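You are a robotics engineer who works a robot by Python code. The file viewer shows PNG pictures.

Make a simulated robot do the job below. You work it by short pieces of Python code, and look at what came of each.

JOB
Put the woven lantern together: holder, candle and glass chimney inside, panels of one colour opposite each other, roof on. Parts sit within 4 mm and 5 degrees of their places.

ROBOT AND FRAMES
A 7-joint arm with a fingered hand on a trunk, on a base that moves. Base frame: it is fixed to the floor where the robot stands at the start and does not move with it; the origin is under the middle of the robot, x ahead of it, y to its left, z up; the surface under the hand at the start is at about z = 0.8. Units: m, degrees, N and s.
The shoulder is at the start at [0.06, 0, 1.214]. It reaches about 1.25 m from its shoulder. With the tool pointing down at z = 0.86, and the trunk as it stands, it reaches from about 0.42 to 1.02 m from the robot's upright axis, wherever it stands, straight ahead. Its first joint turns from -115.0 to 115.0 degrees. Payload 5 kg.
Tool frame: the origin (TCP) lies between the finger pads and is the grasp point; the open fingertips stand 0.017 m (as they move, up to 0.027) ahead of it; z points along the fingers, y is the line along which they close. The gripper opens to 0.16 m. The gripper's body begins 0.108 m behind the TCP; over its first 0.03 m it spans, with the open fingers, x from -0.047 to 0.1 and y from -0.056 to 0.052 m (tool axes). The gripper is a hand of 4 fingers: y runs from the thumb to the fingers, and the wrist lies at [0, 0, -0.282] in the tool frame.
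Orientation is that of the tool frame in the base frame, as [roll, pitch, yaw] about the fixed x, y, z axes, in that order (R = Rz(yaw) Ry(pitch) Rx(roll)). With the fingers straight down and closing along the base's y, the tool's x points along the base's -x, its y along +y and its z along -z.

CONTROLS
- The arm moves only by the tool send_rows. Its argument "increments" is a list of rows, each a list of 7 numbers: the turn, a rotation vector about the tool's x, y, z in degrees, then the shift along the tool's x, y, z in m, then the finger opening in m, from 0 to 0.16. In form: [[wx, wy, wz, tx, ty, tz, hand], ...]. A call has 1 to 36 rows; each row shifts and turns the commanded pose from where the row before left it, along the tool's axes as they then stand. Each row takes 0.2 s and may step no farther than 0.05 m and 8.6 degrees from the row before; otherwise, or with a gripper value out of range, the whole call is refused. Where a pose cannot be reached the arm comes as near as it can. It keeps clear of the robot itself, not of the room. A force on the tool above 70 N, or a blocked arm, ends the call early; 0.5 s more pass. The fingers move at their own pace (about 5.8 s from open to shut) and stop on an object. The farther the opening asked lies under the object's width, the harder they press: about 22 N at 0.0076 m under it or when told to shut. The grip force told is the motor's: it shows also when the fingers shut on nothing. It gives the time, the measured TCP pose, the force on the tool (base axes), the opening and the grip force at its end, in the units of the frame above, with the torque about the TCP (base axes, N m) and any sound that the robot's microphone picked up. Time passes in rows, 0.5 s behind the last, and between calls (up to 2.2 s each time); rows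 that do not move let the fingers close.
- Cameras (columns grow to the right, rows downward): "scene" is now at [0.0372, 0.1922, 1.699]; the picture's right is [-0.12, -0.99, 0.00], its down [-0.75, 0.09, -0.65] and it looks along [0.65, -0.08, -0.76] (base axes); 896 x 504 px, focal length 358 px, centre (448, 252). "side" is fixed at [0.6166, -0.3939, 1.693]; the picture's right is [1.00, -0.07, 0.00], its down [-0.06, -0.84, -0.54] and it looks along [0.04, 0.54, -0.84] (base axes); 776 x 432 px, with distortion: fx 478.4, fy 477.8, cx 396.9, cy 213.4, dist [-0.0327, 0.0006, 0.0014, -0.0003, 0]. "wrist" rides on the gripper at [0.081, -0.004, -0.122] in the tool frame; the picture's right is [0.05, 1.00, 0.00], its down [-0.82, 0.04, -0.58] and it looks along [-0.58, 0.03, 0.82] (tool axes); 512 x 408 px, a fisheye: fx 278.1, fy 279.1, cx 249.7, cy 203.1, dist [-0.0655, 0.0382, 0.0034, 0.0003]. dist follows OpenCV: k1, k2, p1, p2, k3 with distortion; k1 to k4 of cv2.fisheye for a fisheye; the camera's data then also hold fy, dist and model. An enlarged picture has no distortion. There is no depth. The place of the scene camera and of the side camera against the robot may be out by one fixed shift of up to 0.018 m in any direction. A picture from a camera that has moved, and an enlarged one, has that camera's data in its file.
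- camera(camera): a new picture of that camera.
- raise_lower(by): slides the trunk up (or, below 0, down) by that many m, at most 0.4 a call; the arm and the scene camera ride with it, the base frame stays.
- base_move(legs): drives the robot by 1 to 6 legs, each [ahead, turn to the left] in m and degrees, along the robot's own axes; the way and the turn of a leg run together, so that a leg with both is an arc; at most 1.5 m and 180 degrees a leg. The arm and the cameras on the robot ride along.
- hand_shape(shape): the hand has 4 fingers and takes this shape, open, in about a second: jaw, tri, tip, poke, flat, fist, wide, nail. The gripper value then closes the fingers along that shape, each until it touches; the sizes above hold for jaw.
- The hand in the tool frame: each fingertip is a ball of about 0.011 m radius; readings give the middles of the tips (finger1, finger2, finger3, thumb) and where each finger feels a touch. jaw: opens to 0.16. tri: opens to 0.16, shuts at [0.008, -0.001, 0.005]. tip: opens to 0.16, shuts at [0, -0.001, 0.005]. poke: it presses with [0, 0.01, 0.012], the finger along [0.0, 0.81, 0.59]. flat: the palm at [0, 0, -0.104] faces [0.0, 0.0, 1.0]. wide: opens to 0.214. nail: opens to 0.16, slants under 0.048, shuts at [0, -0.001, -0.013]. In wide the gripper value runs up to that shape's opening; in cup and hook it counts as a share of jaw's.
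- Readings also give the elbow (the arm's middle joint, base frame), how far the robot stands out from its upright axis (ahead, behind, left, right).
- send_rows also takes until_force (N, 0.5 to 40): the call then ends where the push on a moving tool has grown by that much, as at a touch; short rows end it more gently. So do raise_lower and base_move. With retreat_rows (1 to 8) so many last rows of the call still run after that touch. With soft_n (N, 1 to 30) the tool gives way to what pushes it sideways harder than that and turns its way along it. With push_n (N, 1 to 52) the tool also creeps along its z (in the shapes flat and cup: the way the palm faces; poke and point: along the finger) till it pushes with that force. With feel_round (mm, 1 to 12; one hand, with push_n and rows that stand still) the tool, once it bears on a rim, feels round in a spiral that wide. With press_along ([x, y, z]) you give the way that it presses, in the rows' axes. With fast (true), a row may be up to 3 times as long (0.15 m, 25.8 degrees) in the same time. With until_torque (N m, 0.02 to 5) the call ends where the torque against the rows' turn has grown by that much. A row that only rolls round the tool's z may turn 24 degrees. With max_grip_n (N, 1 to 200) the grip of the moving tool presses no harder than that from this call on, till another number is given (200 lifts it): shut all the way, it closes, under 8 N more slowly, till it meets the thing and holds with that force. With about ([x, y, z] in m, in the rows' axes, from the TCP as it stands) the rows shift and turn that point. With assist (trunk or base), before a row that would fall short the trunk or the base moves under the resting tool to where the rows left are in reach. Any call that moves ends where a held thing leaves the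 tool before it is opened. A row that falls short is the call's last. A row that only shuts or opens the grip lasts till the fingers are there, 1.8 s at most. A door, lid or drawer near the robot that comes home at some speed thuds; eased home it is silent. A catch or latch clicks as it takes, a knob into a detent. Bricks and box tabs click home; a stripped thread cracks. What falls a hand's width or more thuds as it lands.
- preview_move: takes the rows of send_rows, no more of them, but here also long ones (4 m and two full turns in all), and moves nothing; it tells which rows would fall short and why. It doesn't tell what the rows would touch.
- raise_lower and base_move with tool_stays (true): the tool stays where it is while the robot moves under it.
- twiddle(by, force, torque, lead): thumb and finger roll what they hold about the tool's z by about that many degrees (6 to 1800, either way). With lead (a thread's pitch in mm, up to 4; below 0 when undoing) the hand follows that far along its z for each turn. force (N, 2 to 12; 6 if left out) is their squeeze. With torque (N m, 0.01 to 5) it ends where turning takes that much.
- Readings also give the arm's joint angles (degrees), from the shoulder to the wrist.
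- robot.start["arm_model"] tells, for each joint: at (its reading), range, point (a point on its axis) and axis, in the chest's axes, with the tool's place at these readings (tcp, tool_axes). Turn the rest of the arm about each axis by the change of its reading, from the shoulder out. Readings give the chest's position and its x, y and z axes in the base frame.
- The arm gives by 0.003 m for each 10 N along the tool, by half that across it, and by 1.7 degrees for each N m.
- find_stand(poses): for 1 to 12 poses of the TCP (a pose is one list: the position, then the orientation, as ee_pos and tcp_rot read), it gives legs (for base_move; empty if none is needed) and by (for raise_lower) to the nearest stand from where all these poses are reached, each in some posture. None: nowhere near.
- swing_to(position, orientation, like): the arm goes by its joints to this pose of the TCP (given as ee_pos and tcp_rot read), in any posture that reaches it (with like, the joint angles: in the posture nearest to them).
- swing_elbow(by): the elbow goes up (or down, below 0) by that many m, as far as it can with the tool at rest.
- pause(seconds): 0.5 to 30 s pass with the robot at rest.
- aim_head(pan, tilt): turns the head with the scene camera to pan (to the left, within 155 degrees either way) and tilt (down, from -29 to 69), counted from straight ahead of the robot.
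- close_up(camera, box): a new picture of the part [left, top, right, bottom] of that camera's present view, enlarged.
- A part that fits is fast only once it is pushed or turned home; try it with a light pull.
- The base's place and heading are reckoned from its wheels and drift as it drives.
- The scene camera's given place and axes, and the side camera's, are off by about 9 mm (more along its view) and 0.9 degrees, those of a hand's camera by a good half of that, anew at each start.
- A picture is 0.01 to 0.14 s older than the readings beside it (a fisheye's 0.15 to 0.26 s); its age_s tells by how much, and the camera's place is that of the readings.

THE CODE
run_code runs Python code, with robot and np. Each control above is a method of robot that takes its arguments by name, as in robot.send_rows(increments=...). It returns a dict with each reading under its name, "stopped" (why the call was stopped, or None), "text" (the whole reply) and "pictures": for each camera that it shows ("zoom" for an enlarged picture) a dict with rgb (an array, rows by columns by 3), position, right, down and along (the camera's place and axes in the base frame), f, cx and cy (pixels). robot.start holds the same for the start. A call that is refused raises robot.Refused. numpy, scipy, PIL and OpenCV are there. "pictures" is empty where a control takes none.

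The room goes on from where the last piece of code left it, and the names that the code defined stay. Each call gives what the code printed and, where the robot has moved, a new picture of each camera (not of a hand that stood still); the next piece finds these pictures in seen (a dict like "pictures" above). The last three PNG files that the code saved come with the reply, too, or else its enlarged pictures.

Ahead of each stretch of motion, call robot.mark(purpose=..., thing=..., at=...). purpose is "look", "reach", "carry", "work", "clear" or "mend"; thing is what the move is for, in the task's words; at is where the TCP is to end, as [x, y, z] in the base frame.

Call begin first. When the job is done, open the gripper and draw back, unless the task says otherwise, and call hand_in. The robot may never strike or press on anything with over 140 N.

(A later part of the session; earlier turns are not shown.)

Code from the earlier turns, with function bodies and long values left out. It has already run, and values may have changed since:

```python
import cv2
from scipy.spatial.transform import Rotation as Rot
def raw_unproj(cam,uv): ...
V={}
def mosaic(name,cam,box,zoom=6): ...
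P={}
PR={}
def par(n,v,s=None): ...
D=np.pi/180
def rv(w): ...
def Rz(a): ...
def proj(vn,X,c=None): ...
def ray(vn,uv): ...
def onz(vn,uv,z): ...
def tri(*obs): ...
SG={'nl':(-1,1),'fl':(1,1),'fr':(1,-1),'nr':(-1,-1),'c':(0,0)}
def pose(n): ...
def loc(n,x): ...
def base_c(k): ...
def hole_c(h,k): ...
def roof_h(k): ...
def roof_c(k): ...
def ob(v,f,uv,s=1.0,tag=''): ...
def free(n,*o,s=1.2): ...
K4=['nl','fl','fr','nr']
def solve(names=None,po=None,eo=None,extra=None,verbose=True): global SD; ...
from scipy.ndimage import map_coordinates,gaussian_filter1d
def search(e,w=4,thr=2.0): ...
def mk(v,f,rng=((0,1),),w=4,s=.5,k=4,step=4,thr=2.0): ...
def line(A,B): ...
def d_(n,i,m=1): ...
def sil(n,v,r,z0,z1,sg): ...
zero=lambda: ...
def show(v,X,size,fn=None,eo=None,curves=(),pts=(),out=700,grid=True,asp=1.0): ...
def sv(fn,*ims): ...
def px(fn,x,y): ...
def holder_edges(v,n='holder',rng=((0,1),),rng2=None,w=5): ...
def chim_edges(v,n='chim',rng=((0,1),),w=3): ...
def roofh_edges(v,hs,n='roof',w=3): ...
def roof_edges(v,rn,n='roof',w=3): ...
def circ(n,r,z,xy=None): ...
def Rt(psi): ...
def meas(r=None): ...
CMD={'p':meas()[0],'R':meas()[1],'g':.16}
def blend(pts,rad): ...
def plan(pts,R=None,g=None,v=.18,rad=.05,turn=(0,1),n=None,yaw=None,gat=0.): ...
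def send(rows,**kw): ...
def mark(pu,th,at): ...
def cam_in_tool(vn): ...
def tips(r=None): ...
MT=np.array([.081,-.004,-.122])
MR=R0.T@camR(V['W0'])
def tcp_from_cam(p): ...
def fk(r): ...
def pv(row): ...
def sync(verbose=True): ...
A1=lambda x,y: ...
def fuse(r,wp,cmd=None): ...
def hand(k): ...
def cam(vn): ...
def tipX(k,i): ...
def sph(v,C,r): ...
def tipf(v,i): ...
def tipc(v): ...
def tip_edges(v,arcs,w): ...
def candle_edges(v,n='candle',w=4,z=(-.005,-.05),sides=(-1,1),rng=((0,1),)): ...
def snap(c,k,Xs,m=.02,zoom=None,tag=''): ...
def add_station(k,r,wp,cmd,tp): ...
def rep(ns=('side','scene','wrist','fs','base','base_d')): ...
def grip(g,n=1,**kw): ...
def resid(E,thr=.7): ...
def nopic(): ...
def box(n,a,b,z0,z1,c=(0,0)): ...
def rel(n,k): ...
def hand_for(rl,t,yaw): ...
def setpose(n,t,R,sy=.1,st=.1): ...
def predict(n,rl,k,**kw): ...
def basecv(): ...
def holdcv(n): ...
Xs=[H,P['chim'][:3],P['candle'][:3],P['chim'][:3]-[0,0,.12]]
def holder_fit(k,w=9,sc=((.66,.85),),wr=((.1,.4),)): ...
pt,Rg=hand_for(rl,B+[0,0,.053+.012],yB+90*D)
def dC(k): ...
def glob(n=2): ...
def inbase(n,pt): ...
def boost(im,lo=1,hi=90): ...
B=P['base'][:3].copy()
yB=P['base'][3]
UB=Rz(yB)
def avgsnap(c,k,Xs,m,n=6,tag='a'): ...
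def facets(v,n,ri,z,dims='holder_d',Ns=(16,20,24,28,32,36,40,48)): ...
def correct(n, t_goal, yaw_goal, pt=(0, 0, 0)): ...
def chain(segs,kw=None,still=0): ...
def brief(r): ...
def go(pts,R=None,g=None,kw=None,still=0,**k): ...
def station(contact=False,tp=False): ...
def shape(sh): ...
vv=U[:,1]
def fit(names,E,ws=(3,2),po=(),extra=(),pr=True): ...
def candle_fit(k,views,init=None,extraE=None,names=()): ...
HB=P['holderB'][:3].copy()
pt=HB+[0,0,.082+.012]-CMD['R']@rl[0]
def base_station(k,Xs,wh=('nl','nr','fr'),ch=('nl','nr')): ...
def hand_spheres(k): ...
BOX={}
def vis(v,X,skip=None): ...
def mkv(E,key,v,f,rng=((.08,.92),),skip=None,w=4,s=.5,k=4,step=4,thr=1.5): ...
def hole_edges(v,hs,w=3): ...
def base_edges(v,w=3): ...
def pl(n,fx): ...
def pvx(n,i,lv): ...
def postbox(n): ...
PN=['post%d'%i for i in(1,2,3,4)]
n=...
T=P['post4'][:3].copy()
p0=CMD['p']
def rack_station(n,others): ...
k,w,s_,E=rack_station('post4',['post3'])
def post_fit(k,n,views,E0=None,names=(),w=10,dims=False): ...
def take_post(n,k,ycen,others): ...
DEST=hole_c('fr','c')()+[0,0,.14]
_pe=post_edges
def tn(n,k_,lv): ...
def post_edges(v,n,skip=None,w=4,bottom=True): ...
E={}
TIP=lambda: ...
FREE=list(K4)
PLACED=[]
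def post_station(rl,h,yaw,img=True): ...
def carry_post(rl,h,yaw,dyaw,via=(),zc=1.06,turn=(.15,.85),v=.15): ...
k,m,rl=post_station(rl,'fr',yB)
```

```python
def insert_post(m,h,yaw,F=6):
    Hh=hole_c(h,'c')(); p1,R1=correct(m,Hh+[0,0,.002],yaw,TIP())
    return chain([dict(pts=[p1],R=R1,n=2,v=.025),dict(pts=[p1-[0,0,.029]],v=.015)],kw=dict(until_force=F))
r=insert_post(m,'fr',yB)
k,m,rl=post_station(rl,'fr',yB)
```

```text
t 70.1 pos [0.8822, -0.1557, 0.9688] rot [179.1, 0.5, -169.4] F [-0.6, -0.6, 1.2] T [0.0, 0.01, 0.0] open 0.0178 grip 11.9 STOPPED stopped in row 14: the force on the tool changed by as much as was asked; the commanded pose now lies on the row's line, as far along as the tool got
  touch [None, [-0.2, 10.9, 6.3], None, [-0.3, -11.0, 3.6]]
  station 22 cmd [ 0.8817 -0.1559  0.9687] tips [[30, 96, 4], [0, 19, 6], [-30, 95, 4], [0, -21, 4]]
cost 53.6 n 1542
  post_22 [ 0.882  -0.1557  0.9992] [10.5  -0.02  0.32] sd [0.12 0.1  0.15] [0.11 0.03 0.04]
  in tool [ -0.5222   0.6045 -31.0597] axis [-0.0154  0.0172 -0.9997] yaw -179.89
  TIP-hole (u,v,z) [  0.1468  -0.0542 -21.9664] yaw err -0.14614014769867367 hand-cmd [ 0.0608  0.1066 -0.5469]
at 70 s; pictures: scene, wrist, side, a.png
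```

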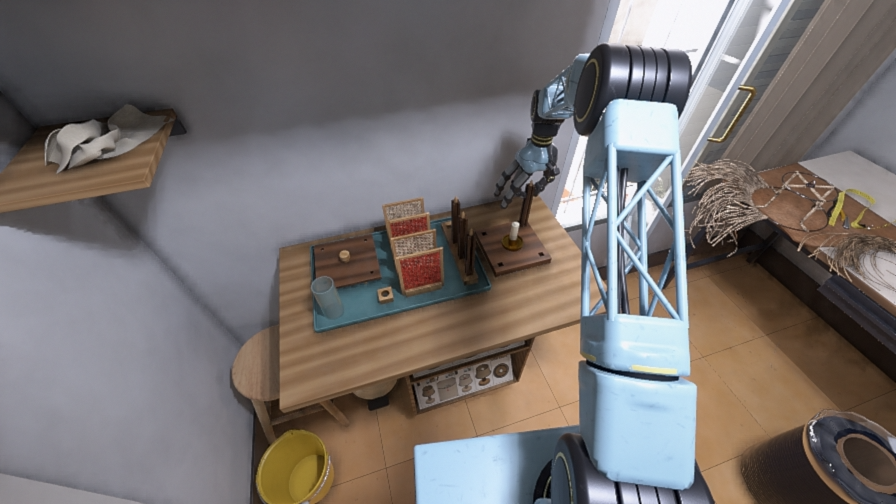

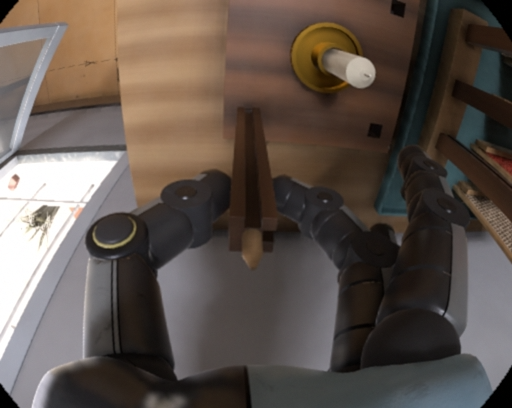

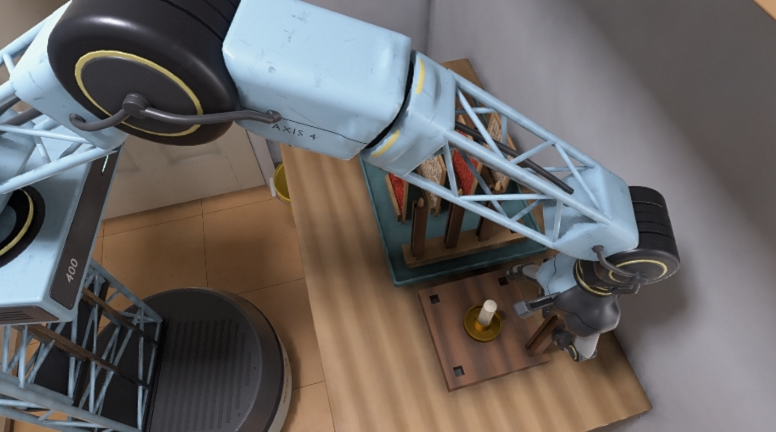

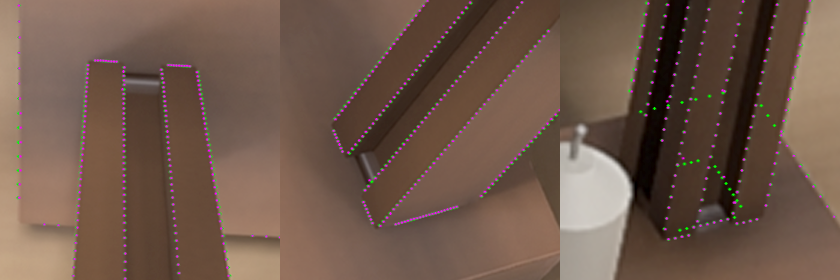

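```python
def placed(m,h):
    n='P'+h; par(n,P[m],[1,1,1,.1,.1,.1]); BOX[n]=postbox(n); PLACED.append(n); FREE.remove(h)
def reach_post(n,psi,dyaw):
    mark('clear','post',[CMD['p'][0],CMD['p'][1],1.05])
    grip(.040,1); T=P[n][:3].copy(); p0=CMD['p']
    mark('reach','post',[T[0],T[1],.972])
    return go([[p0[0],p0[1],1.085],[T[0],T[1]-.001,1.085],[T[0],T[1]-.001,1.02]],Rt(psi),v=.16,rad=.04,turn=(.17,.85),yaw=dyaw)
def take_post(n,k,ycen,others):
    t=rel(n,k)[0]; assert np.abs(t[:2]).max()<.004
    p=CMD['p']+CMD['R']@np.array([t[0],t[1]-ycen,0]); p[2]=.972
    r=go([p],g=.035,v=.07); r=grip(0.,2,max_grip_n=12)
    assert r['grip_force']>8 and .015<r['opening']<.026
    k=station(); T=P[n][:3]; BOX.pop(n); Xs=[T+[0,0,.02],T-[0,0,.17]]
    w=snap('wrist',k,Xs+[P[o][:3]-[0,0,z] for o in others for z in(0,.17)],.025); s_=snap('side',k,Xs,.04)
    m='rpost%d'%k; par(m,P[n],[1,1,1,.05,.05,.05]); E={}
    for o in others: E.update(post_edges(w,o,o,w=10))
    E.update(post_edges(w,m,w=10)); E.update(post_edges(s_,m,w=5))
    fit([m,'h%d'%k],E,ws=(6,3,2),extra=[lambda:(loc(m,[0,0,-.175])-T+[0,0,.175])/.0005]); rl=rel(m,k); print('  in tool',rl[0]*1000,rl[1][:,2])
    assert abs(rl[0][0])<.002
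    return rl
placed(m,'fr'); RL0=rel('post_21',21)
reach_post('post2',9.6,0)
k,w,s_,E=rack_station('post2',['post1','post3'])
rl=take_post('post2',k,.0007,['post1'])
mark('carry','post',hole_c('nl','c')()+[0,0,.14])
r=carry_post(rl,'nl',yB-np.pi,-180,zc=1.085,turn=(.2,.75))
k,m,rl=post_station(rl,'nl',yB-np.pi)
```

```text
t 71.8 pos [0.8817, -0.1548, 0.9679] rot [179.1, 0.5, -169.4] F [-0.01, 0.15, 0.68] T [0.02, 0.01, 0.0] open 0.0401 grip 0.1 
t 75.4 pos [0.7618, 0.0696, 1.0206] rot [179.8, 0.3, -170.5] F [0.5, -0.9, -0.6] T [0.01, -0.02, 0.02] open 0.0402 grip 0.0 
  station 23 cmd [0.7624 0.0706 1.0201] tips [[30, 124, -15], [0, 31, 6], [-30, 124, -15], [0, -33, 4]]
cost 33.1 n 682
  post in tool [-1.2379  0.996  20.0944] hand-cmd [-1.219  -0.1255  1.279 ] [ 0.2536 -0.182  -0.1368]
t 76.9 pos [0.7645, 0.0713, 0.972] rot [179.8, 0.3, -170.5] F [1.1, -0.7, 0.0] T [0.01, 0.01, 0.0] open 0.0353 grip 0.0 
t 78.8 pos [0.7643, 0.0714, 0.9721] rot [179.8, 0.3, -170.5] F [-0.06, -0.03, 0.14] T [0.0, 0.01, -0.02] open 0.0194 grip 12.0 
  touch [None, [-1.4, 9.7, 5.9], None, [0.9, -12.4, 3.3]]
  station 24 cmd [0.7637 0.0711 0.9721] tips [[30, 106, -1], [0, 17, 6], [-30, 106, -1], [0, -22, 3]]
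cost 46.3 n 680
  rpost24 [0.7637 0.0726 1.0012] [ 7.89 -0.53  0.17] sd [0.09 0.16 0.17] [0.18 0.04 0.04]
  in tool [ -0.7053   0.547  -29.7641] [-0.0102  0.0128 -0.9999]
Traceback (most recent call last):
  File "code47", line 27, in <module>
    r=carry_post(rl,'nl',yB-np.pi,-180,zc=1.085,turn=(.2,.75))
  File "code45", line 39, in carry_post
    return go([[p0[0],p0[1],zc]]+[[a[0],a[1],zc] for a in via]+[[pt[0],pt[1],zc],pt],Rg,v=v,rad=.04,turn=turn,yaw=dyaw)
  File "code37", line 8, in go
    rows,ps,Rs,g=plan(pts,R,g,**k)
                 ~~~~^^^^^^^^^^^^^
  File "code11", line 29, in plan
    else: raise ValueError('too long')
          ^^^^^^^^^^^^^^^^^^^^^^^^^^^^
ValueError: too long
at 79 s; pictures: scene, wrist, side, 835_zoom.png, 837_zoom.png, 838_zoom.png
```

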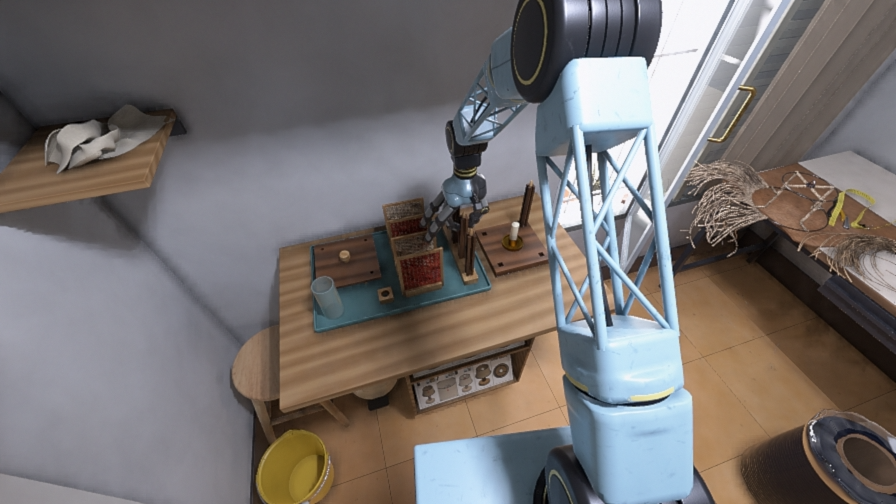

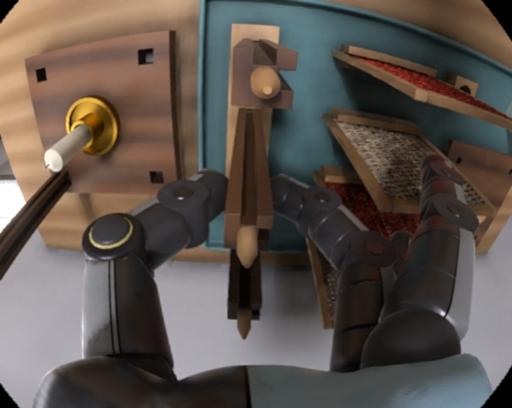

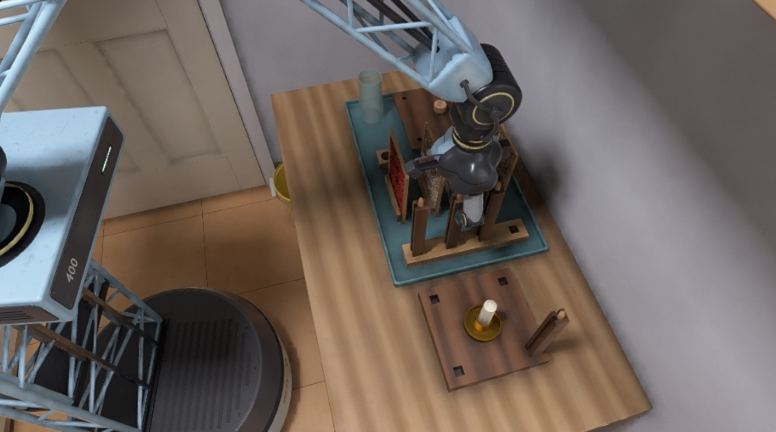

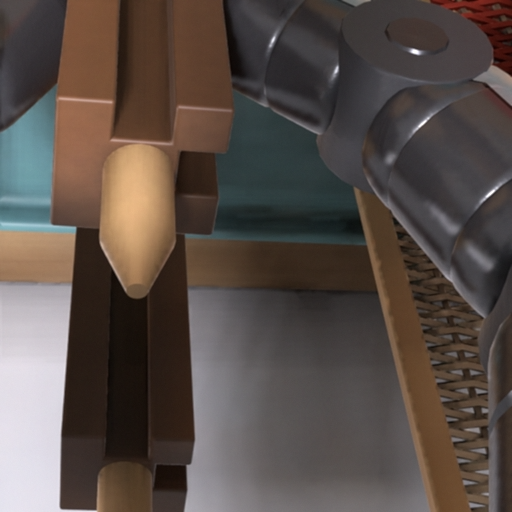

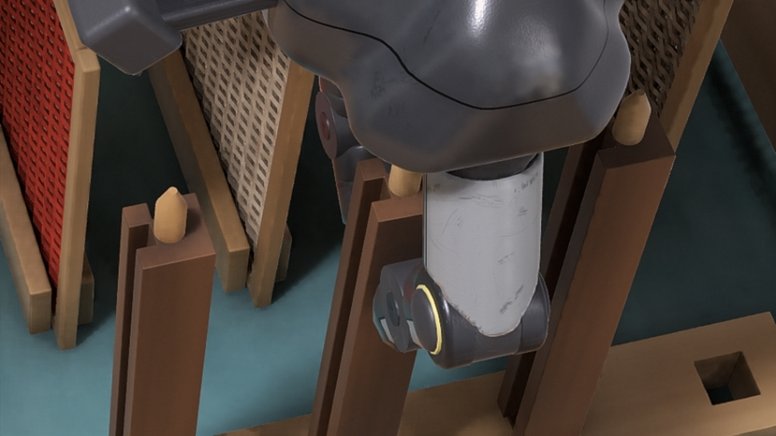

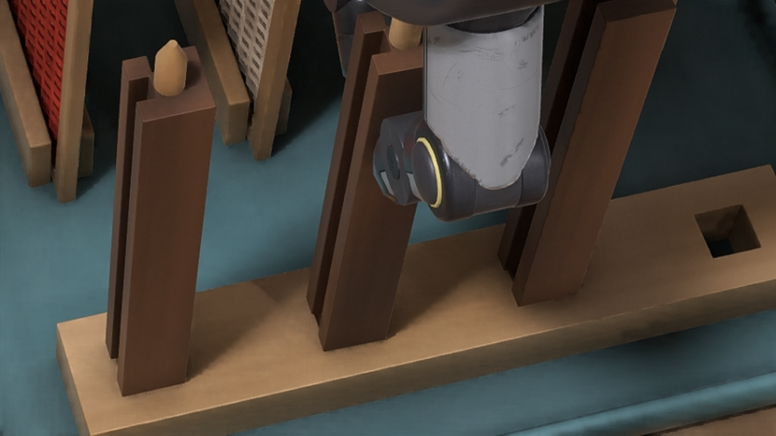

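```python
def plan(pts,R=None,g=None,v=.18,rad=.05,turn=(0,1),n=None,yaw=None,gat=0.):
    path=blend([CMD['p']]+list(pts),rad); s=np.r_[0,np.cumsum(np.linalg.norm(np.diff(path,axis=0),axis=1))]; L=s[-1]
    Ra=CMD['R']; Rb=Ra if R is None else R; y=0 if yaw is None else yaw*D
    w=Rot.from_matrix(Rb@(Rz(y)@Ra).T).as_rotvec(); g=CMD['g'] if g is None else g
    ang=np.linalg.norm(w+[0,0,y])/D
    ug=np.linspace(0,1,401); fg=gaussian_filter1d(np.clip((ug-turn[0])/(turn[1]-turn[0]),0,1),8,mode='nearest'); fg=(fg-fg[0])/(fg[-1]-fg[0])
    cost=np.r_[0,np.cumsum(((np.diff(ug)*L/min(.049,v*.2))**4+(np.diff(fg)*ang/8.3)**4)**.25+1e-9)]; cost/=cost[-1]
    for N in range(n or 1,37):
        t=np.linspace(0,1,201); vel=np.sin(np.pi/2*np.clip(np.minimum(t,1-t)/min(.3,4.5/N),0,1)); u=np.cumsum(vel); u=np.interp(np.linspace(0,1,N+1),t,(u-u[0])/(u[-1]-u[0])); u=np.interp(u,cost,ug)
        ps=np.stack([np.interp(u*L,s,path[:,i]) for i in range(3)],1)
        Rs=[rv(w*f)@Rz(y*f)@Ra for f in np.interp(u,ug,fg)]
        rows=[list(Rot.from_matrix(Rs[i].T@Rs[i+1]).as_rotvec()/D)+list(Rs[i].T@(ps[i+1]-ps[i]))+[g if u[i+1]>=gat else CMD['g']] for i in range(N)]
        a=np.array(rows)
        if np.linalg.norm(a[:,:3],axis=1).max()<8.55 and np.linalg.norm(a[:,3:6],axis=1).max()<=min(.049,v*.2)+1e-9: break
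    else: raise ValueError('too long')
    return [[float(x) for x in r] for r in rows],ps,Rs,g
from scipy.optimize import differential_evolution
def coarse(n,views,edgef,piv,rt=(.003,.003,.002),rr=(2.5,2.5,4)):
    t,R=pose(n); data=[]
    for v in views:
        E=edgef(v)
        if not E: continue
        X=np.concatenate([e['f'](e['t0']) for e in E.values()]); X2=np.concatenate([e['f'](e['t0']+1e-4) for e in E.values()])
        d=proj(v,X2)-proj(v,X); d/=np.linalg.norm(d,axis=1)[:,None]
        im=cv2.GaussianBlur(V[v]['rgb'].astype(np.float32),(0,0),1.5 if v[0]=='W' else 1.)
        data.append((v,cam(v),X-piv,np.c_[-d[:,1],d[:,0]],cv2.Sobel(im,-1,1,0)/8,cv2.Sobel(im,-1,0,1)/8))
    def sc(x):
        Rm=Rot.from_rotvec(x[3:].T).as_matrix(); tot=0
        for v,c,X,nn,gx,gy in data:
            q=np.rint(proj(v,np.einsum('kij,nj->kni',Rm,X)+(piv+x[:3].T)[:,None],c)).astype(int); a=np.clip(q[...,0],0,gx.shape[1]-1); b=np.clip(q[...,1],0,gx.shape[0]-1)
            g=np.linalg.norm(gx[b,a]*nn[:,:1]+gy[b,a]*nn[:,1:],axis=-1); tot=tot+(g/(g+4)).sum(1)
        return -tot
    bd=[(-a,a) for a in rt]+[(-a*D,a*D) for a in rr]
    o=min((differential_evolution(sc,bd,vectorized=True,updating='deferred',popsize=25,maxiter=80,polish=False,seed=sd,tol=1e-3,x0=np.zeros(6)) for sd in(0,1)),key=lambda o:o.fun)
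    dR=rv(o.x[3:]); setpose(n,piv+o.x[:3]+dR@(t-piv),dR@R)
def post_fit(k,n,views,E0=None,names=(),w=3,dims=False):
    E=dict(E0 or {}); coarse(n,views,lambda v:post_edges(v,n),hand(k)[0])
    for v in views: E.update(post_edges(v,n,None,w=w))
    fit([n]+list(names),E,ws=(3,2)); rl=rel(n,k)
    print('  in tool',rl[0]*1000,'axis',rl[1][:,2],'yaw',round(np.arctan2(rl[1][1,0],rl[1][0,0])/D,2)); return E,rl
k=24; P['h24'][:]=0; E=post_edges('W24','post1','post1',w=12); E.update(post_edges('W24','post3','post3',w=8)); BOX['post2']=postbox('post2')
E={kk:e for kk,e in E.items() if kk[1]=='post1'}; BOX.pop('post2')
fit(['h24'],E,ws=(8,4,2)); par('rpost24',P['post2'],[1,1,1,.1,.1,.1])
E,rl=post_fit(24,'rpost24',['W24','S24'],E,['h24']); print(hand(24)[0]-CMD['p'])
sv('a',show('W24',P['post2'][:3]-[0,0,.05],.13,eo=E.values(),out=400,asp=.4))
```

```text
cost 9.2 n 238
cost 37.8 n 883
  rpost24 [0.7628 0.0699 1.0022] [ 7.99  0.31 -0.09] sd [0.07 0.13 0.16] [0.14 0.03 0.03]
  in tool [  0.594   -1.575  -30.8721] axis [-0.003 -0.001 -1.   ] yaw -178.69
[-0.0004  0.0005 -0.0008]
at 79 s; pictures: a.png
```

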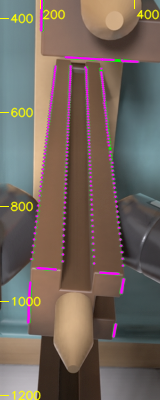

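```python
def take_post(n,k,ycen,others):
    t=rel(n,k)[0]; assert np.abs(t[:2]).max()<.004
    p=CMD['p']+CMD['R']@np.array([t[0],t[1]-ycen,0])*.6; p[2]=.972
    r=go([p],g=.035,v=.07); r=grip(0.,2,max_grip_n=12)
    assert r['grip_force']>8 and .015<r['opening']<.026
    k=station(); T=P[n][:3]; BOX.pop(n); Xs=[T+[0,0,.02],T-[0,0,.17]]
    w=snap('wrist',k,Xs,.025); s_=snap('side',k,Xs,.04)
    m='rpost%d'%k; par(m,P[n],[1,1,1,.05,.05,.05]); nopic()
    E,rl=post_fit(k,m,[w,s_],{},['h%d'%k])
    assert abs(rl[0][0])<.002
    return rl
r=carry_post(rl,'nl',yB-np.pi,-180,zc=1.085,turn=(.26,.9))
k,m,rl=post_station(rl,'nl',yB-np.pi); print(r['joint angles'])
```

```text
t 84.9 pos [0.7166, -0.0448, 0.995] rot [-179.7, 0.3, 12.2] F [0.7, 0.1, -1.2] T [-0.01, 0.02, -0.02] open 0.0194 grip 12.1 
  touch [None, [-0.9, 10.1, 6.3], None, [-0.3, -11.6, 3.3]]
  station 25 cmd [ 0.7165 -0.0458  0.9953] tips [[30, 95, 4], [0, 17, 6], [-30, 95, 5], [0, -22, 3]]
cost 88.0 n 1099
  post_25 [ 0.7168 -0.0453  1.0251] [-169.7     0.58    0.08] sd [0.16 0.15 0.14] [0.14 0.05 0.06]
  in tool [ -0.0843  -1.223  -30.4782] axis [-0.0087  0.0074 -0.9999] yaw -177.98
  TIP-hole (u,v,z) [-0.6096  0.795   3.9401] yaw err -0.3455842696873219 hand-cmd [ 0.3806 -0.6266 -0.6043]
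[-21.2, 40.3, -34.2, 103.5, 30.5, 46.1, 49.2]
at 85 s; pictures: scene, wrist, side, a.png
```

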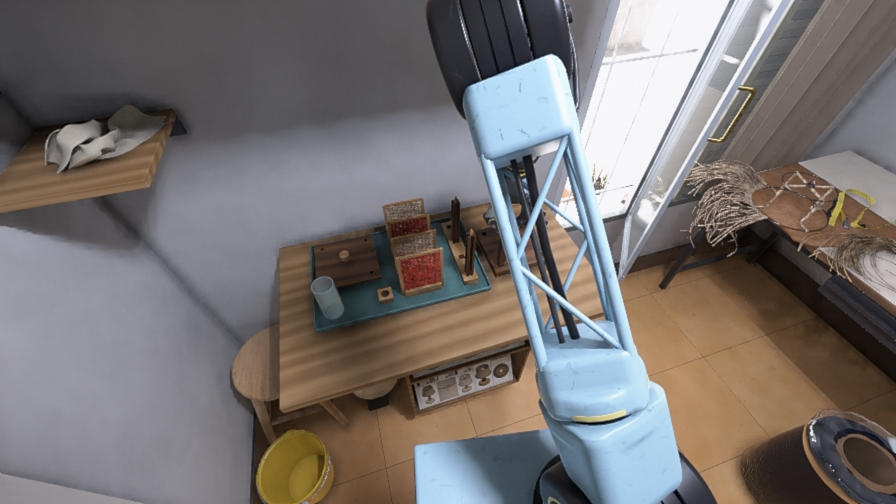

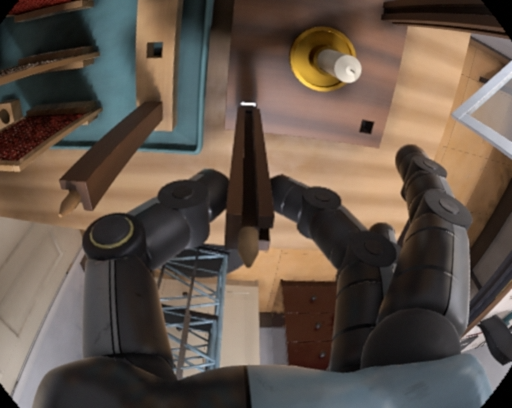

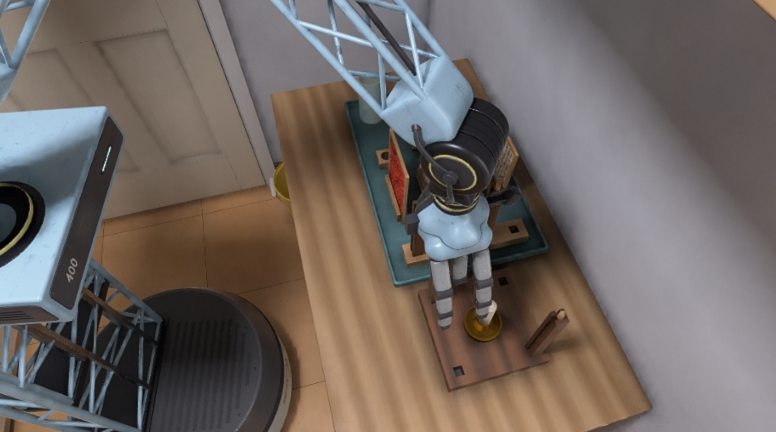

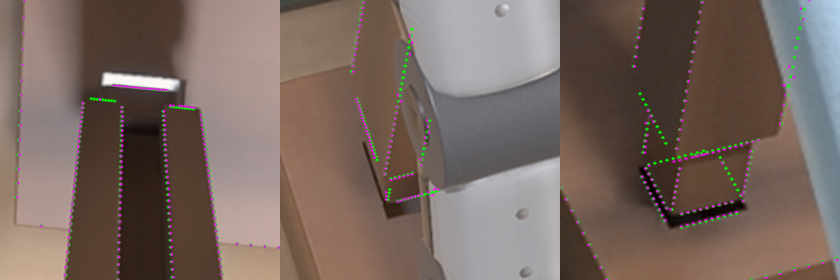

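```python
def seated(m,h): return (loc(m,TIP())-hole_c(h,'c')())[2]<-.0205 and np.abs(P[m][4:]).max()<1.5*D
r=insert_post(m,'nl',yB-np.pi)
k,m,rl=post_station(rl,'nl',yB-np.pi,img=False)
assert seated(m,'nl')
placed(m,'nl')
mark('clear','post',[CMD['p'][0],CMD['p'][1],1.05])
grip(.040,1); T=P['post3'][:3].copy(); p0=CMD['p']
mark('reach','post',[T[0],T[1],.972])
go([[p0[0],p0[1],1.075],[T[0],T[1],1.075],[T[0],T[1],1.02]],Rt(-170.4),v=.14,rad=.03,turn=(.25,.85))
k,w,s_,E=rack_station('post3',['post1'])
rl=take_post('post3',k,-.0008,[])
mark('carry','post',hole_c('fl','c')()+[0,0,.14])
r=carry_post(rl,'fl',yB+np.pi/2,90,zc=1.03,turn=(.2,.9),v=.1)
k,m,rl=post_station(rl,'fl',yB+np.pi/2); print(r['joint angles'])
```

```text
t 88.3 pos [0.7182, -0.0448, 0.9694] rot [179.5, 0.0, 12.2] F [0.4, -0.1, 1.6] T [0.01, 0.03, 0.04] open 0.0194 grip 11.8 STOPPED stopped in row 15: the force on the tool changed by as much as was asked; the commanded pose now lies on the row's line, as far along as the tool got
  touch [None, [-0.6, 10.1, 6.6], None, [-0.2, -12.4, 3.0]]
  station 26 cmd [ 0.7171 -0.045   0.9684] tips [[30, 95, 4], [0, 17, 6], [-30, 95, 5], [0, -22, 3]]
cost 70.4 n 950
  post_26 [ 0.7176 -0.0445  0.9994] [-169.79    0.09    0.01] sd [0.18 0.19 0.17] [0.15 0.06 0.07]
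  in tool [  0.2881  -0.7869 -30.9001] axis [-0.0018  0.0121 -0.9999] yaw -178.02
  TIP-hole (u,v,z) [  0.2608  -0.2557 -21.8369] yaw err -0.4283282969136337 hand-cmd [ 0.4543 -0.6768  0.056 ]
t 90.0 pos [0.7182, -0.0448, 0.9689] rot [179.5, 0.0, 12.2] F [0.02, -0.01, 0.54] T [-0.02, -0.01, 0.01] open 0.0425 grip 0.1 
t 93.5 pos [0.831, 0.0844, 1.0196] rot [179.8, 0.1, 9.5] F [0.3, 0.4, 0.3] T [0.03, -0.03, 0.0] open 0.0401 grip 0.0 
  station 27 cmd [0.8313 0.0835 1.0201] tips [[30, 125, -15], [0, 30, 6], [-30, 125, -15], [0, -33, 4]]
cost 27.8 n 467
  post in tool [ 0.7846  0.0151 17.5262] hand-cmd [-0.7363 -0.0244 -1.1908] [-0.1921  0.1365 -0.2894]
t 94.8 pos [0.8323, 0.0838, 0.9699] rot [179.8, 0.1, 9.5] F [0.3, 1.0, 0.6] T [0.0, -0.03, 0.0] open 0.0343 grip 0.1 
t 96.5 pos [0.8323, 0.0836, 0.9702] rot [179.8, 0.1, 9.5] F [0.01, 0.13, 0.12] T [-0.03, -0.02, 0.0] open 0.0173 grip 12.2 
  touch [None, [0.1, 10.4, 6.5], None, [-0.5, -12.1, 4.6]]
  station 28 cmd [0.8321 0.083  0.9721] tips [[30, 105, 0], [0, 18, 6], [-30, 106, 0], [0, -22, 4]]
cost 23.2 n 522
  rpost28 [0.8315 0.0839 1.002 ] [9.03 0.1  0.21] sd [0.18 0.37 0.54] [0.19 0.11 0.06]
  in tool [ -0.0351  -1.4393 -31.2431] axis [ 0.0002  0.0053 -1.    ] yaw 0.25
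t 100.4 pos [0.8568, -0.0164, 0.9948] rot [179.5, 0.1, 100.8] F [0.2, 0.5, -0.5] T [0.0, -0.02, 0.02] open 0.0174 grip 11.9 
  touch [None, [-1.1, 9.6, 5.7], None, [-0.1, -11.3, 3.6]]
  station 29 cmd [ 0.8565 -0.0178  0.9947] tips [[30, 103, 2], [0, 18, 6], [-30, 108, -2], [0, -22, 4]]
cost 127.4 n 1584
  post_29 [ 0.8554 -0.0181  1.0258] [101.21  -0.27   0.17] sd [0.07 0.09 0.09] [0.12 0.03 0.03]
  in tool [  0.3366  -1.1512 -31.6062] axis [ 0.0013  0.0106 -0.9999] yaw -0.17
  TIP-hole (u,v,z) [-0.2152 -0.8425  4.6542] yaw err 0.5679676609415765 hand-cmd [ 0.3068 -0.5225 -0.4541]
[-7.0, 48.6, -13.7, 78.8, 12.8, 53.6, -20.5]
at 100 s; pictures: scene, wrist, side, n.png, a.png
```

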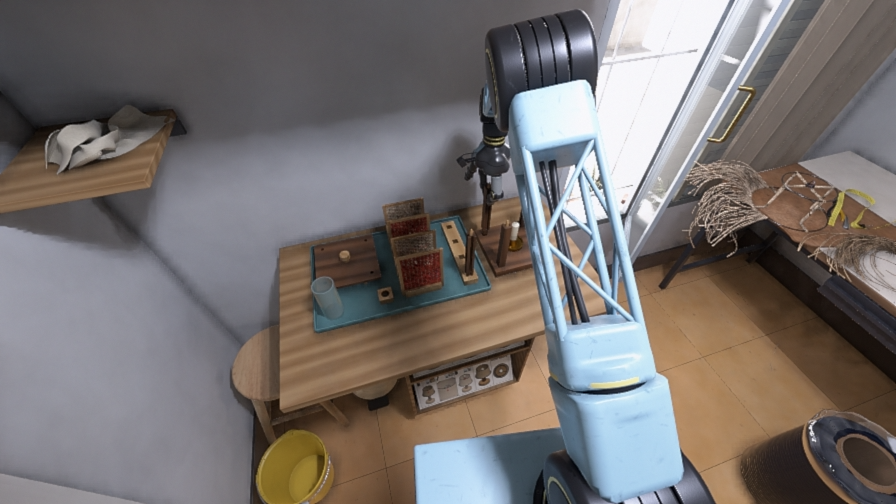

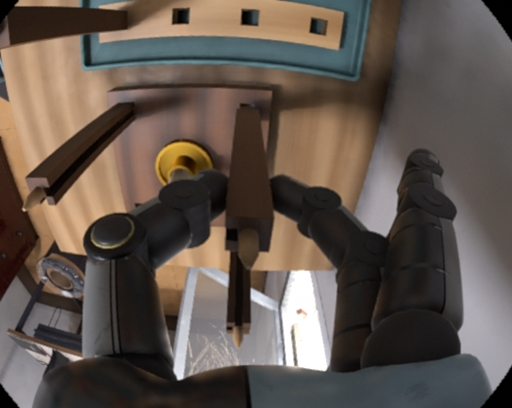

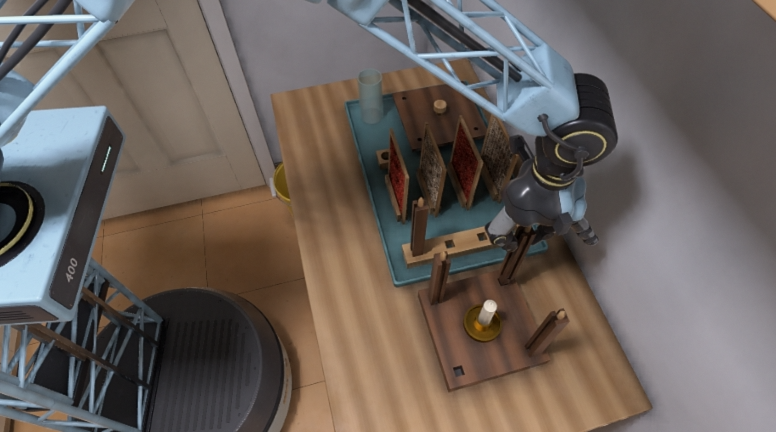

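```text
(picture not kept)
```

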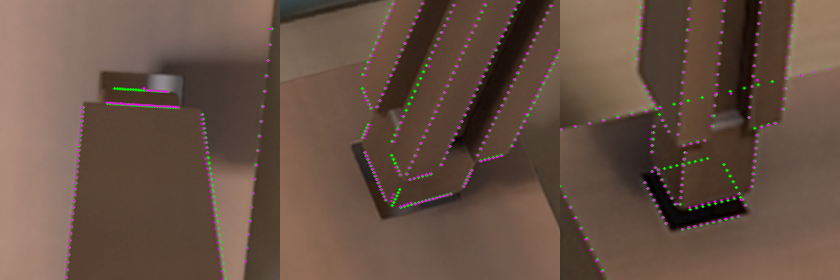

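```python
r=insert_post(m,'fl',yB+np.pi/2)
k,m,rl=post_station(rl,'fl',yB+np.pi/2,img=False)
assert seated(m,'fl')
placed(m,'fl')
mark('clear','post',[CMD['p'][0],CMD['p'][1],1.05])
grip(.040,1); T=P['post1'][:3].copy(); p0=CMD['p']
mark('reach','post',[T[0],T[1],.972])
go([[p0[0],p0[1],1.075],[T[0],T[1],1.075],[T[0],T[1]-.0005,1.02]],Rt(9.6),v=.14,rad=.03,turn=(.22,.88))
k,w,s_,E=rack_station('post1',[])
rl=take_post('post1',k,.0005,[])
mark('carry','post',hole_c('nr','c')()+[0,0,.14])
r=carry_post(rl,'nr',yB-np.pi/2,-90,via=[B+UB@[-.13,.07,0]],zc=1.075,turn=(.2,.8),v=.14)
k,m,rl=post_station(rl,'nr',yB-np.pi/2); print(r['joint angles'])
```

```text
t 103.8 pos [0.8564, -0.017, 0.9689] rot [179.5, -0.4, 100.2] F [-0.7, 0.1, 1.9] T [-0.02, 0.0, -0.02] open 0.0184 grip 11.9 STOPPED stopped in row 15: the force on the tool changed by as much as was asked; the commanded pose now lies on the row's line, as far along as the tool got
  touch [None, [-0.2, 9.7, 6.5], None, [0.3, -12.0, 4.4]]
  station 30 cmd [ 0.8563 -0.0176  0.9676] tips [[30, 103, 2], [0, 18, 6], [-30, 108, -2], [0, -21, 3]]
cost 107.2 n 1433
  post_30 [ 0.8554 -0.0169  0.9992] [100.57  -0.29   0.12] sd [0.07 0.1  0.11] [0.12 0.04 0.03]
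  in tool [  0.398   -1.0093 -31.7489] axis [ 0.0098  0.0135 -0.9999] yaw -0.13
  TIP-hole (u,v,z) [  0.1421   0.2864 -21.9464] yaw err -0.06991587114904974 hand-cmd [ 0.4677  0.7249 -0.1104]
t 105.5 pos [0.8566, -0.0172, 0.9671] rot [179.5, -0.4, 100.2] F [-0.11, -0.02, 0.67] T [-0.02, 0.03, -0.01] open 0.0406 grip 0.0 
t 109.5 pos [0.6947, 0.0604, 1.0185] rot [-179.9, 0.0, -170.4] F [-0.6, -0.3, -0.7] T [0.02, 0.06, -0.01] open 0.0406 grip 0.1 
  station 31 cmd [0.6931 0.0594 1.0199] tips [[30, 125, -15], [0, 31, 6], [-30, 124, -14], [0, -33, 4]]
cost 13.8 n 347
  post in tool [-0.5484 -0.4224 18.4391] hand-cmd [-0.4618  0.7407 -0.1076] [-0.0594 -0.0426 -0.0318]
t 110.9 pos [0.6947, 0.059, 0.9723] rot [-179.9, 0.0, -170.4] F [0.7, 0.1, -0.3] T [-0.02, 0.01, 0.01] open 0.0347 grip 0.1 
t 112.6 pos [0.694, 0.0591, 0.9707] rot [-179.9, 0.0, -170.4] F [0.02, 0.08, 0.02] T [0.02, -0.04, 0.02] open 0.0181 grip 11.8 
  touch [None, [0.3, 11.5, 5.7], None, [0.8, -11.1, 4.0]]
  station 32 cmd [0.6937 0.0591 0.9719] tips [[30, 109, -2], [0, 18, 6], [-30, 107, -1], [0, -21, 4]]
cost 21.0 n 626
  rpost32 [0.6937 0.0591 1.0026] [ 9.3  -0.23  0.2 ] sd [0.09 0.4  0.56] [0.15 0.11 0.04]
  in tool [ -0.2423  -0.4491 -30.8993] axis [-0.0056  0.0012 -1.    ] yaw -179.8
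t 117.1 pos [0.7435, -0.1813, 0.9953] rot [-179.8, 0.2, 101.1] F [0.8, 0.9, -0.2] T [-0.03, -0.02, 0.0] open 0.0181 grip 12.2 
  touch [None, [-0.2, 10.9, 6.2], None, [0.3, -10.7, 4.3]]
  station 33 cmd [ 0.7437 -0.1816  0.9951] tips [[30, 101, 3], [0, 18, 6], [-30, 95, 4], [0, -21, 4]]
cost 76.6 n 1344
  post_33 [ 0.7437 -0.1819  1.0258] [-78.73   0.06   0.27] sd [0.16 0.11 0.14] [0.12 0.04 0.05]
  in tool [ -0.7546  -0.3519 -30.6576] axis [-0.0082  0.0022 -1.    ] yaw 179.85
  TIP-hole (u,v,z) [-0.3754 -0.0343  4.5616] yaw err 0.6301850112154739 hand-cmd [ 0.1885  0.2309 -0.0105]
[5.3, 40.2, -13.4, 95.5, 11.7, 45.5, -34.9]
at 117 s; pictures: scene, wrist, side, n.png, a.png
```

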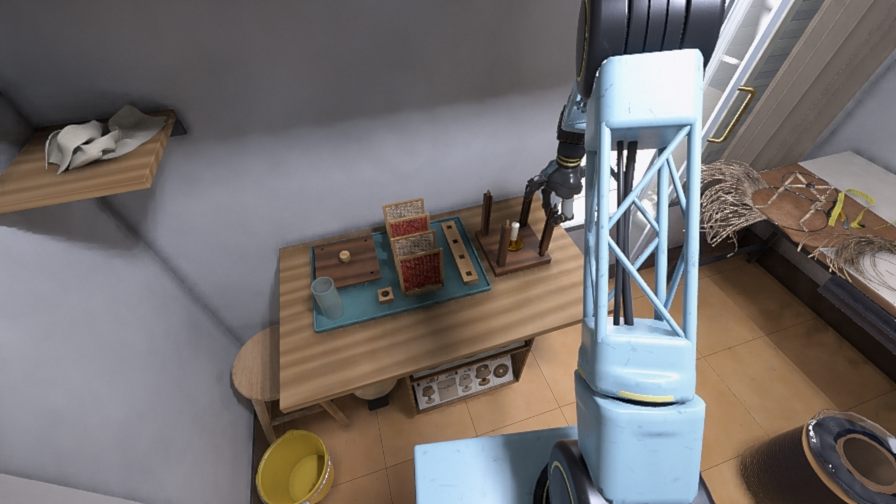

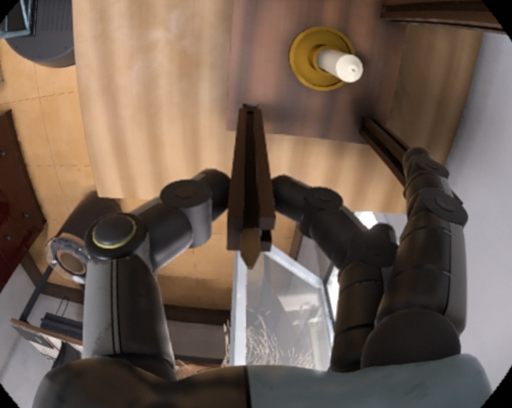

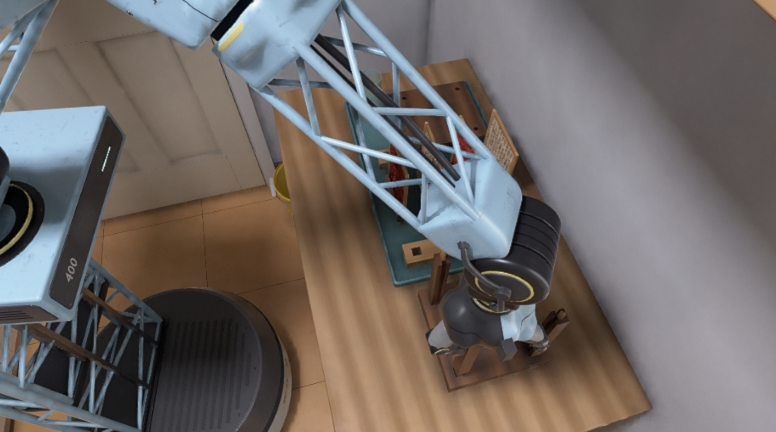

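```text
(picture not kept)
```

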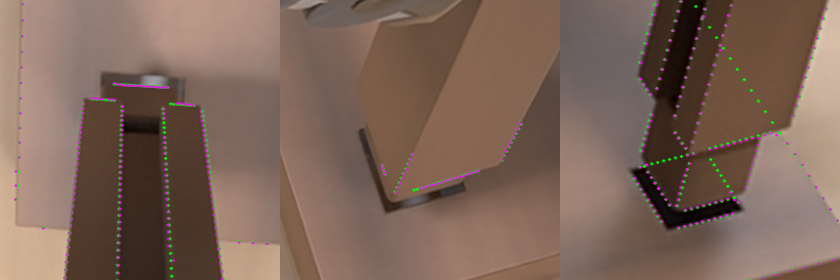

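```python
r=insert_post(m,'nr',yB-np.pi/2)
k,m,rl=post_station(rl,'nr',yB-np.pi/2,img=False)
assert seated(m,'nr')
placed(m,'nr')
mark('clear','post',[CMD['p'][0],CMD['p'][1],1.08])
grip(.040,1); go([[CMD['p'][0],CMD['p'][1],1.08]],v=.15)
CH=P['chim4'][:3].copy()
mark('reach','glass chimney',[CH[0],CH[1],.905])
shape('jaw'); CMD['p'],CMD['R'],_=sync(False)
go([[CH[0]-.001,CH[1],1.06],[CH[0]-.001,CH[1],.905]],Rt(-80.3),.078,v=.22,rad=.09)
k=station(); w=snap('wrist',k,[CH,CH-[0,0,.124]],.045); al=[hole_c(h,'c')()+[0,0,z] for h in K4 for z in(0,.19)]
s_=snap('side',k,[CH,CH-[0,0,.124]]+al,.05); c=snap('scene',k,[CH,CH-[0,0,.124]]+al,.05)
E=chim_edges(w,'chim4',w=14); E.update(tip_edges(s_,{2:(.25,.52)},4)); fit(['h%d'%k],E,ws=(8,4,3)); print(rel('chim4',k)[0]*1000,hand(k)[0]-CMD['p'])
def posts_check(k,views,E0=None,names=()):
    E=dict(E0 or {})
    for n in PLACED:
        for v in views: E.update(post_edges(v,n,n,w=4))
    fit(PLACED+list(names),E,pr=False,extra=[lambda:np.concatenate([(loc(n,[0,0,-P['post_d'][3]])-hole_c(n[1:],'c')())/.0005 for n in PLACED])])
    for n in PLACED: print(' ',n,'top-hole',((P[n][:3]-hole_c(n[1:],'c')())@UB*1000).round(1),'yaw',round((P[n][3]-yB)/D,1))
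    return E
E2=posts_check(k,[s_,c],base_edges(c),['d_C%d'%k])
sv('a',show(w,CH,.075,eo=E.values(),out=350),show(s_,B+[0,0,.09],.28,out=350,grid=False))
```

```text
t 120.5 pos [0.7436, -0.1815, 0.9685] rot [179.5, 0.5, 100.3] F [0.9, -0.3, 1.1] T [-0.05, 0.02, 0.01] open 0.0183 grip 11.5 STOPPED stopped in row 15: the force on the tool changed by as much as was asked; the commanded pose now lies on the row's line, as far along as the tool got
  touch [None, [0.0, 10.9, 6.2], None, [0.5, -10.6, 3.9]]
  station 34 cmd [ 0.7434 -0.1813  0.9683] tips [[30, 101, 3], [0, 18, 6], [-30, 95, 4], [0, -21, 4]]
cost 74.5 n 1202
  post_34 [ 0.744  -0.182   0.9997] [-79.72   0.05   0.33] sd [0.17 0.13 0.15] [0.14 0.04 0.06]
  in tool [ -0.9598   0.2412 -30.9643] axis [-0.0118  0.0136 -0.9998] yaw -179.98
  TIP-hole (u,v,z) [ -0.2689  -0.1234 -21.487 ] yaw err -0.36467956642411536 hand-cmd [0.516  0.0133 0.4212]
t 122.2 pos [0.7435, -0.1818, 0.9684] rot [179.6, 0.5, 100.3] F [-0.14, 0.01, 0.61] T [-0.02, 0.04, -0.03] open 0.0396 grip 0.2 
t 123.6 pos [0.7431, -0.1795, 1.0801] rot [179.5, 0.5, 100.3] F [-0.6, -0.5, -0.1] T [-0.01, -0.05, -0.01] open 0.0398 grip 0.0 
t 124.5 pos [0.7431, -0.1796, 1.0796] rot [179.6, 0.5, 100.3] F [-0.6, 0.5, -0.1] T [-0.02, 0.01, 0.05] open 0.1597 grip 0.1 
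t 129.2 pos [0.6221, 0.4637, 0.9047] rot [179.9, 0.0, 99.7] F [-0.3, -0.3, -0.1] T [0.01, 0.01, 0.04] open 0.0784 grip 0.0 
  station 35 cmd [0.6223 0.4632 0.9049] tips [[30, 50, 6], [0, 49, 6], [-30, 50, 6], [0, -52, 4]]
cost 12.3 n 137
[ -0.7399   1.5811 -29.0375] [-0.0006  0.0007 -0.0012]
  Pfr top-hole [  0.4  -0.  169.6] yaw 0.2
  Pnl top-hole [  0.2  -0.  169.5] yaw -180.3
  Pfl top-hole [  0.3   0.5 169.5] yaw 89.8
  Pnr top-hole [ -0.1  -0.1 169.6] yaw -90.0
at 129 s; pictures: scene, wrist, side, n.png, a.png
```

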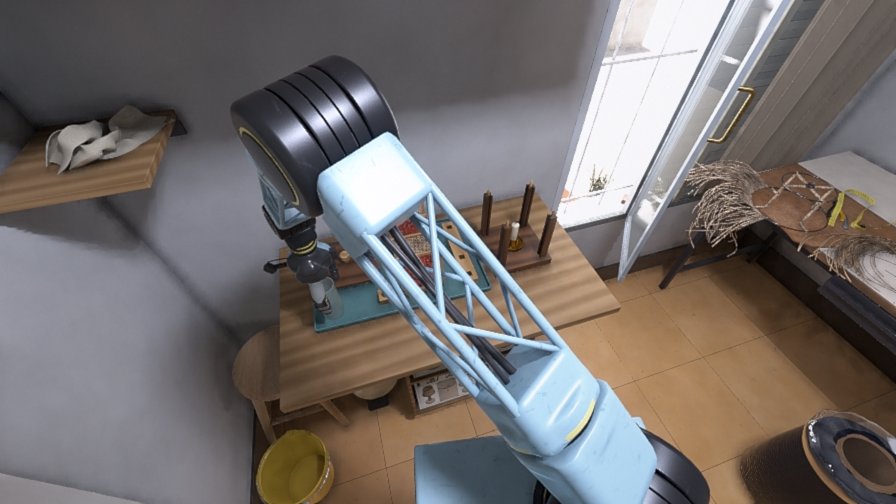

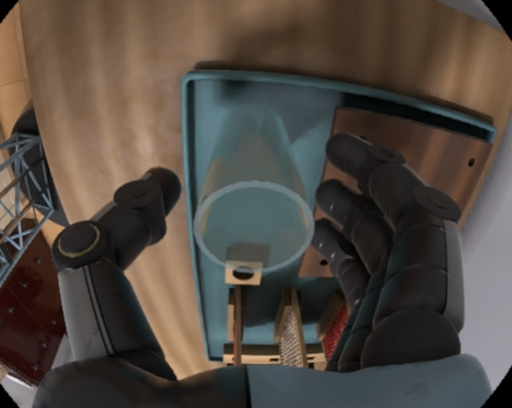

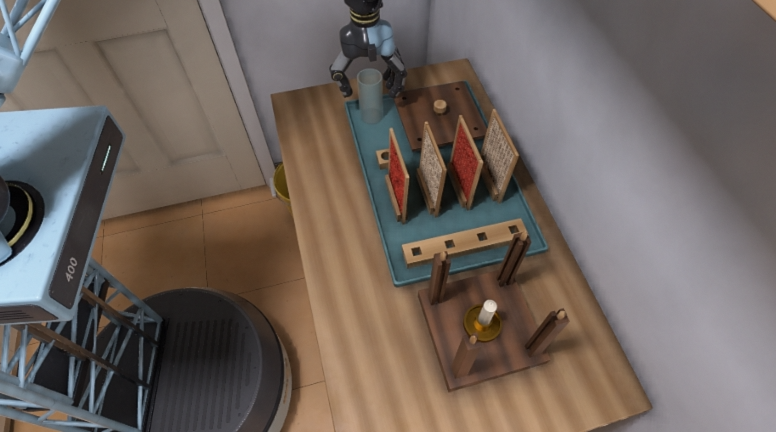

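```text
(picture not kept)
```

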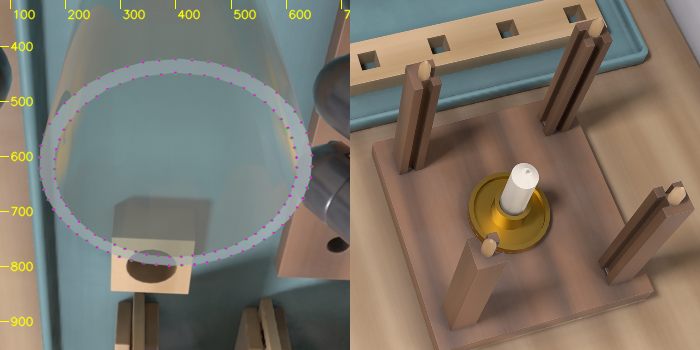

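```python
def chim_all(v,n,w=3):
    E={}
    for i in range(2): mkv(E,(v,n,i),v,circ(n,d_('chim_d',i),zero),((0,1),),w=w,k=10)
    for sg in(-1,1): mkv(E,(v,n,'s',sg),v,sil(n,v,d_('chim_d',0),lambda:-.005,lambda:-.12,sg),((0,1),),w=w,k=8,thr=1.)
    return E
def chim_fit(k,n,views,E0=None,names=(),co=True):
    E=dict(E0 or {})
    if co: coarse(n,views,lambda v:chim_all(v,n),hand(k)[0],rr=(3,3,.01))
    PR[n][1][3]=.001
    for v in views: E.update(chim_all(v,n))
    fit([n]+list(names),E); rl=rel(n,k); print('  in tool',rl[0]*1000,'axis',rl[1][:,2]); return E,rl
r=grip(0.,2,max_grip_n=14)
assert r['grip_force']>10 and sum(a is not None for a in r['touch'])>=3
mark('carry','glass chimney',[B[0],B[1],.93])
r=go([CMD['p']+[0,0,.012]],v=.04)
k=station(); Xs=[CH+[0,0,.012],CH-[0,0,.112]]; vs=[snap(c,k,Xs,.045) for c in('wrist','side','scene')]
n='chim%d'%k; par(n,np.r_[CH+[0,0,.012],0,0,0],[1,1,1,.001,.1,.1]); E,rl=chim_fit(k,n,vs,{},['h%d'%k,'d_C%d'%k])
sv('a',*[show(v,CH-[0,0,.04],.15,eo=E.values(),out=350,asp=.7,grid=False) for v in vs])
assert r['stopped'] is None and rl[0][2]<-.026 and abs(rl[1][2,2])>.997
Rw=Rt(yB/D-90)@rl[1]; yw=np.arctan2(Rw[1,0],Rw[0,0])
pt,Rg=hand_for(rl,HB+[0,0,-.019+.008+.124],yw); p0=CMD['p']
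r=go([[p0[0],p0[1],1.165],[pt[0],pt[1],1.165],pt+[0,0,.03]],Rg,v=.2,rad=[.12,.04],turn=(.1,.8))
k=station(); n='chim%d'%k
def lantern_station(k,Xs,w0=8):
    al=[hole_c(q,'c')()+[0,0,z] for q in K4 for z in(0,.1,.19)]; o,Rc=hand(k)[0]+hand(k)[1]@MT,hand(k)[1]@MR
    inview=lambda X:(lambda Y:Y[2]>0 and -.85<Y[1]/Y[2]<.6 and abs(Y[0]/Y[2])<1.1)((X-o)@Rc)
    vs=[snap('wrist',k,[X for X in list(Xs)+al+[B] if inview(X)],.03),snap('side',k,list(Xs)+al,.04),snap('scene',k,list(Xs)+al,.04)]
    E=base_edges(vs[2],w=3); E.update(base_edges(vs[0],w=w0))
    for q in PLACED: E.update(post_edges(vs[0],q,q,w=w0)); E.update(post_edges(vs[2],q,q,w=3))
    fit(['h%d'%k,'d_C%d'%k],E,ws=(6,3,2),pr=False); return vs,E
vs,E=lantern_station(k,[hand(k)[0]+[0,0,.03],hand(k)[0]+[0,0,.03]-.03*vv]); predict(n,rl,k)
E,rl=chim_fit(k,n,vs,E,['h%d'%k,'d_C%d'%k]); print('bottom',inbase(n,[0,0,-.124]),hand(k)[0]-CMD['p'])
sv('a',*[show(v,P[n][:3]-[0,0,z],.17,eo=E.values(),out=400,asp=.7,grid=False) for v,z in((vs[0],.04),(vs[2],.08))])
```

```text
t 133.3 pos [0.6222, 0.4636, 0.9049] rot [179.9, 0.0, 99.7] F [0.14, 0.23, 0.12] T [-0.01, -0.05, 0.01] open 0.0398 grip 9.5 
  touch [[22.8, 10.5, 7.9], [-0.5, 27.7, 5.8], [-22.8, 19.9, 6.6], [1.5, -27.9, 3.8]]
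Traceback (most recent call last):
  File "code53", line 14, in <module>
    assert r['grip_force']>10 and sum(a is not None for a in r['touch'])>=3
           ^^^^^^^^^^^^^^^^^^^^^^^^^^^^^^^^^^^^^^^^^^^^^^^^^^^^^^^^^^^^^^^^
AssertionError
at 133 s; pictures: scene, wrist, side
```

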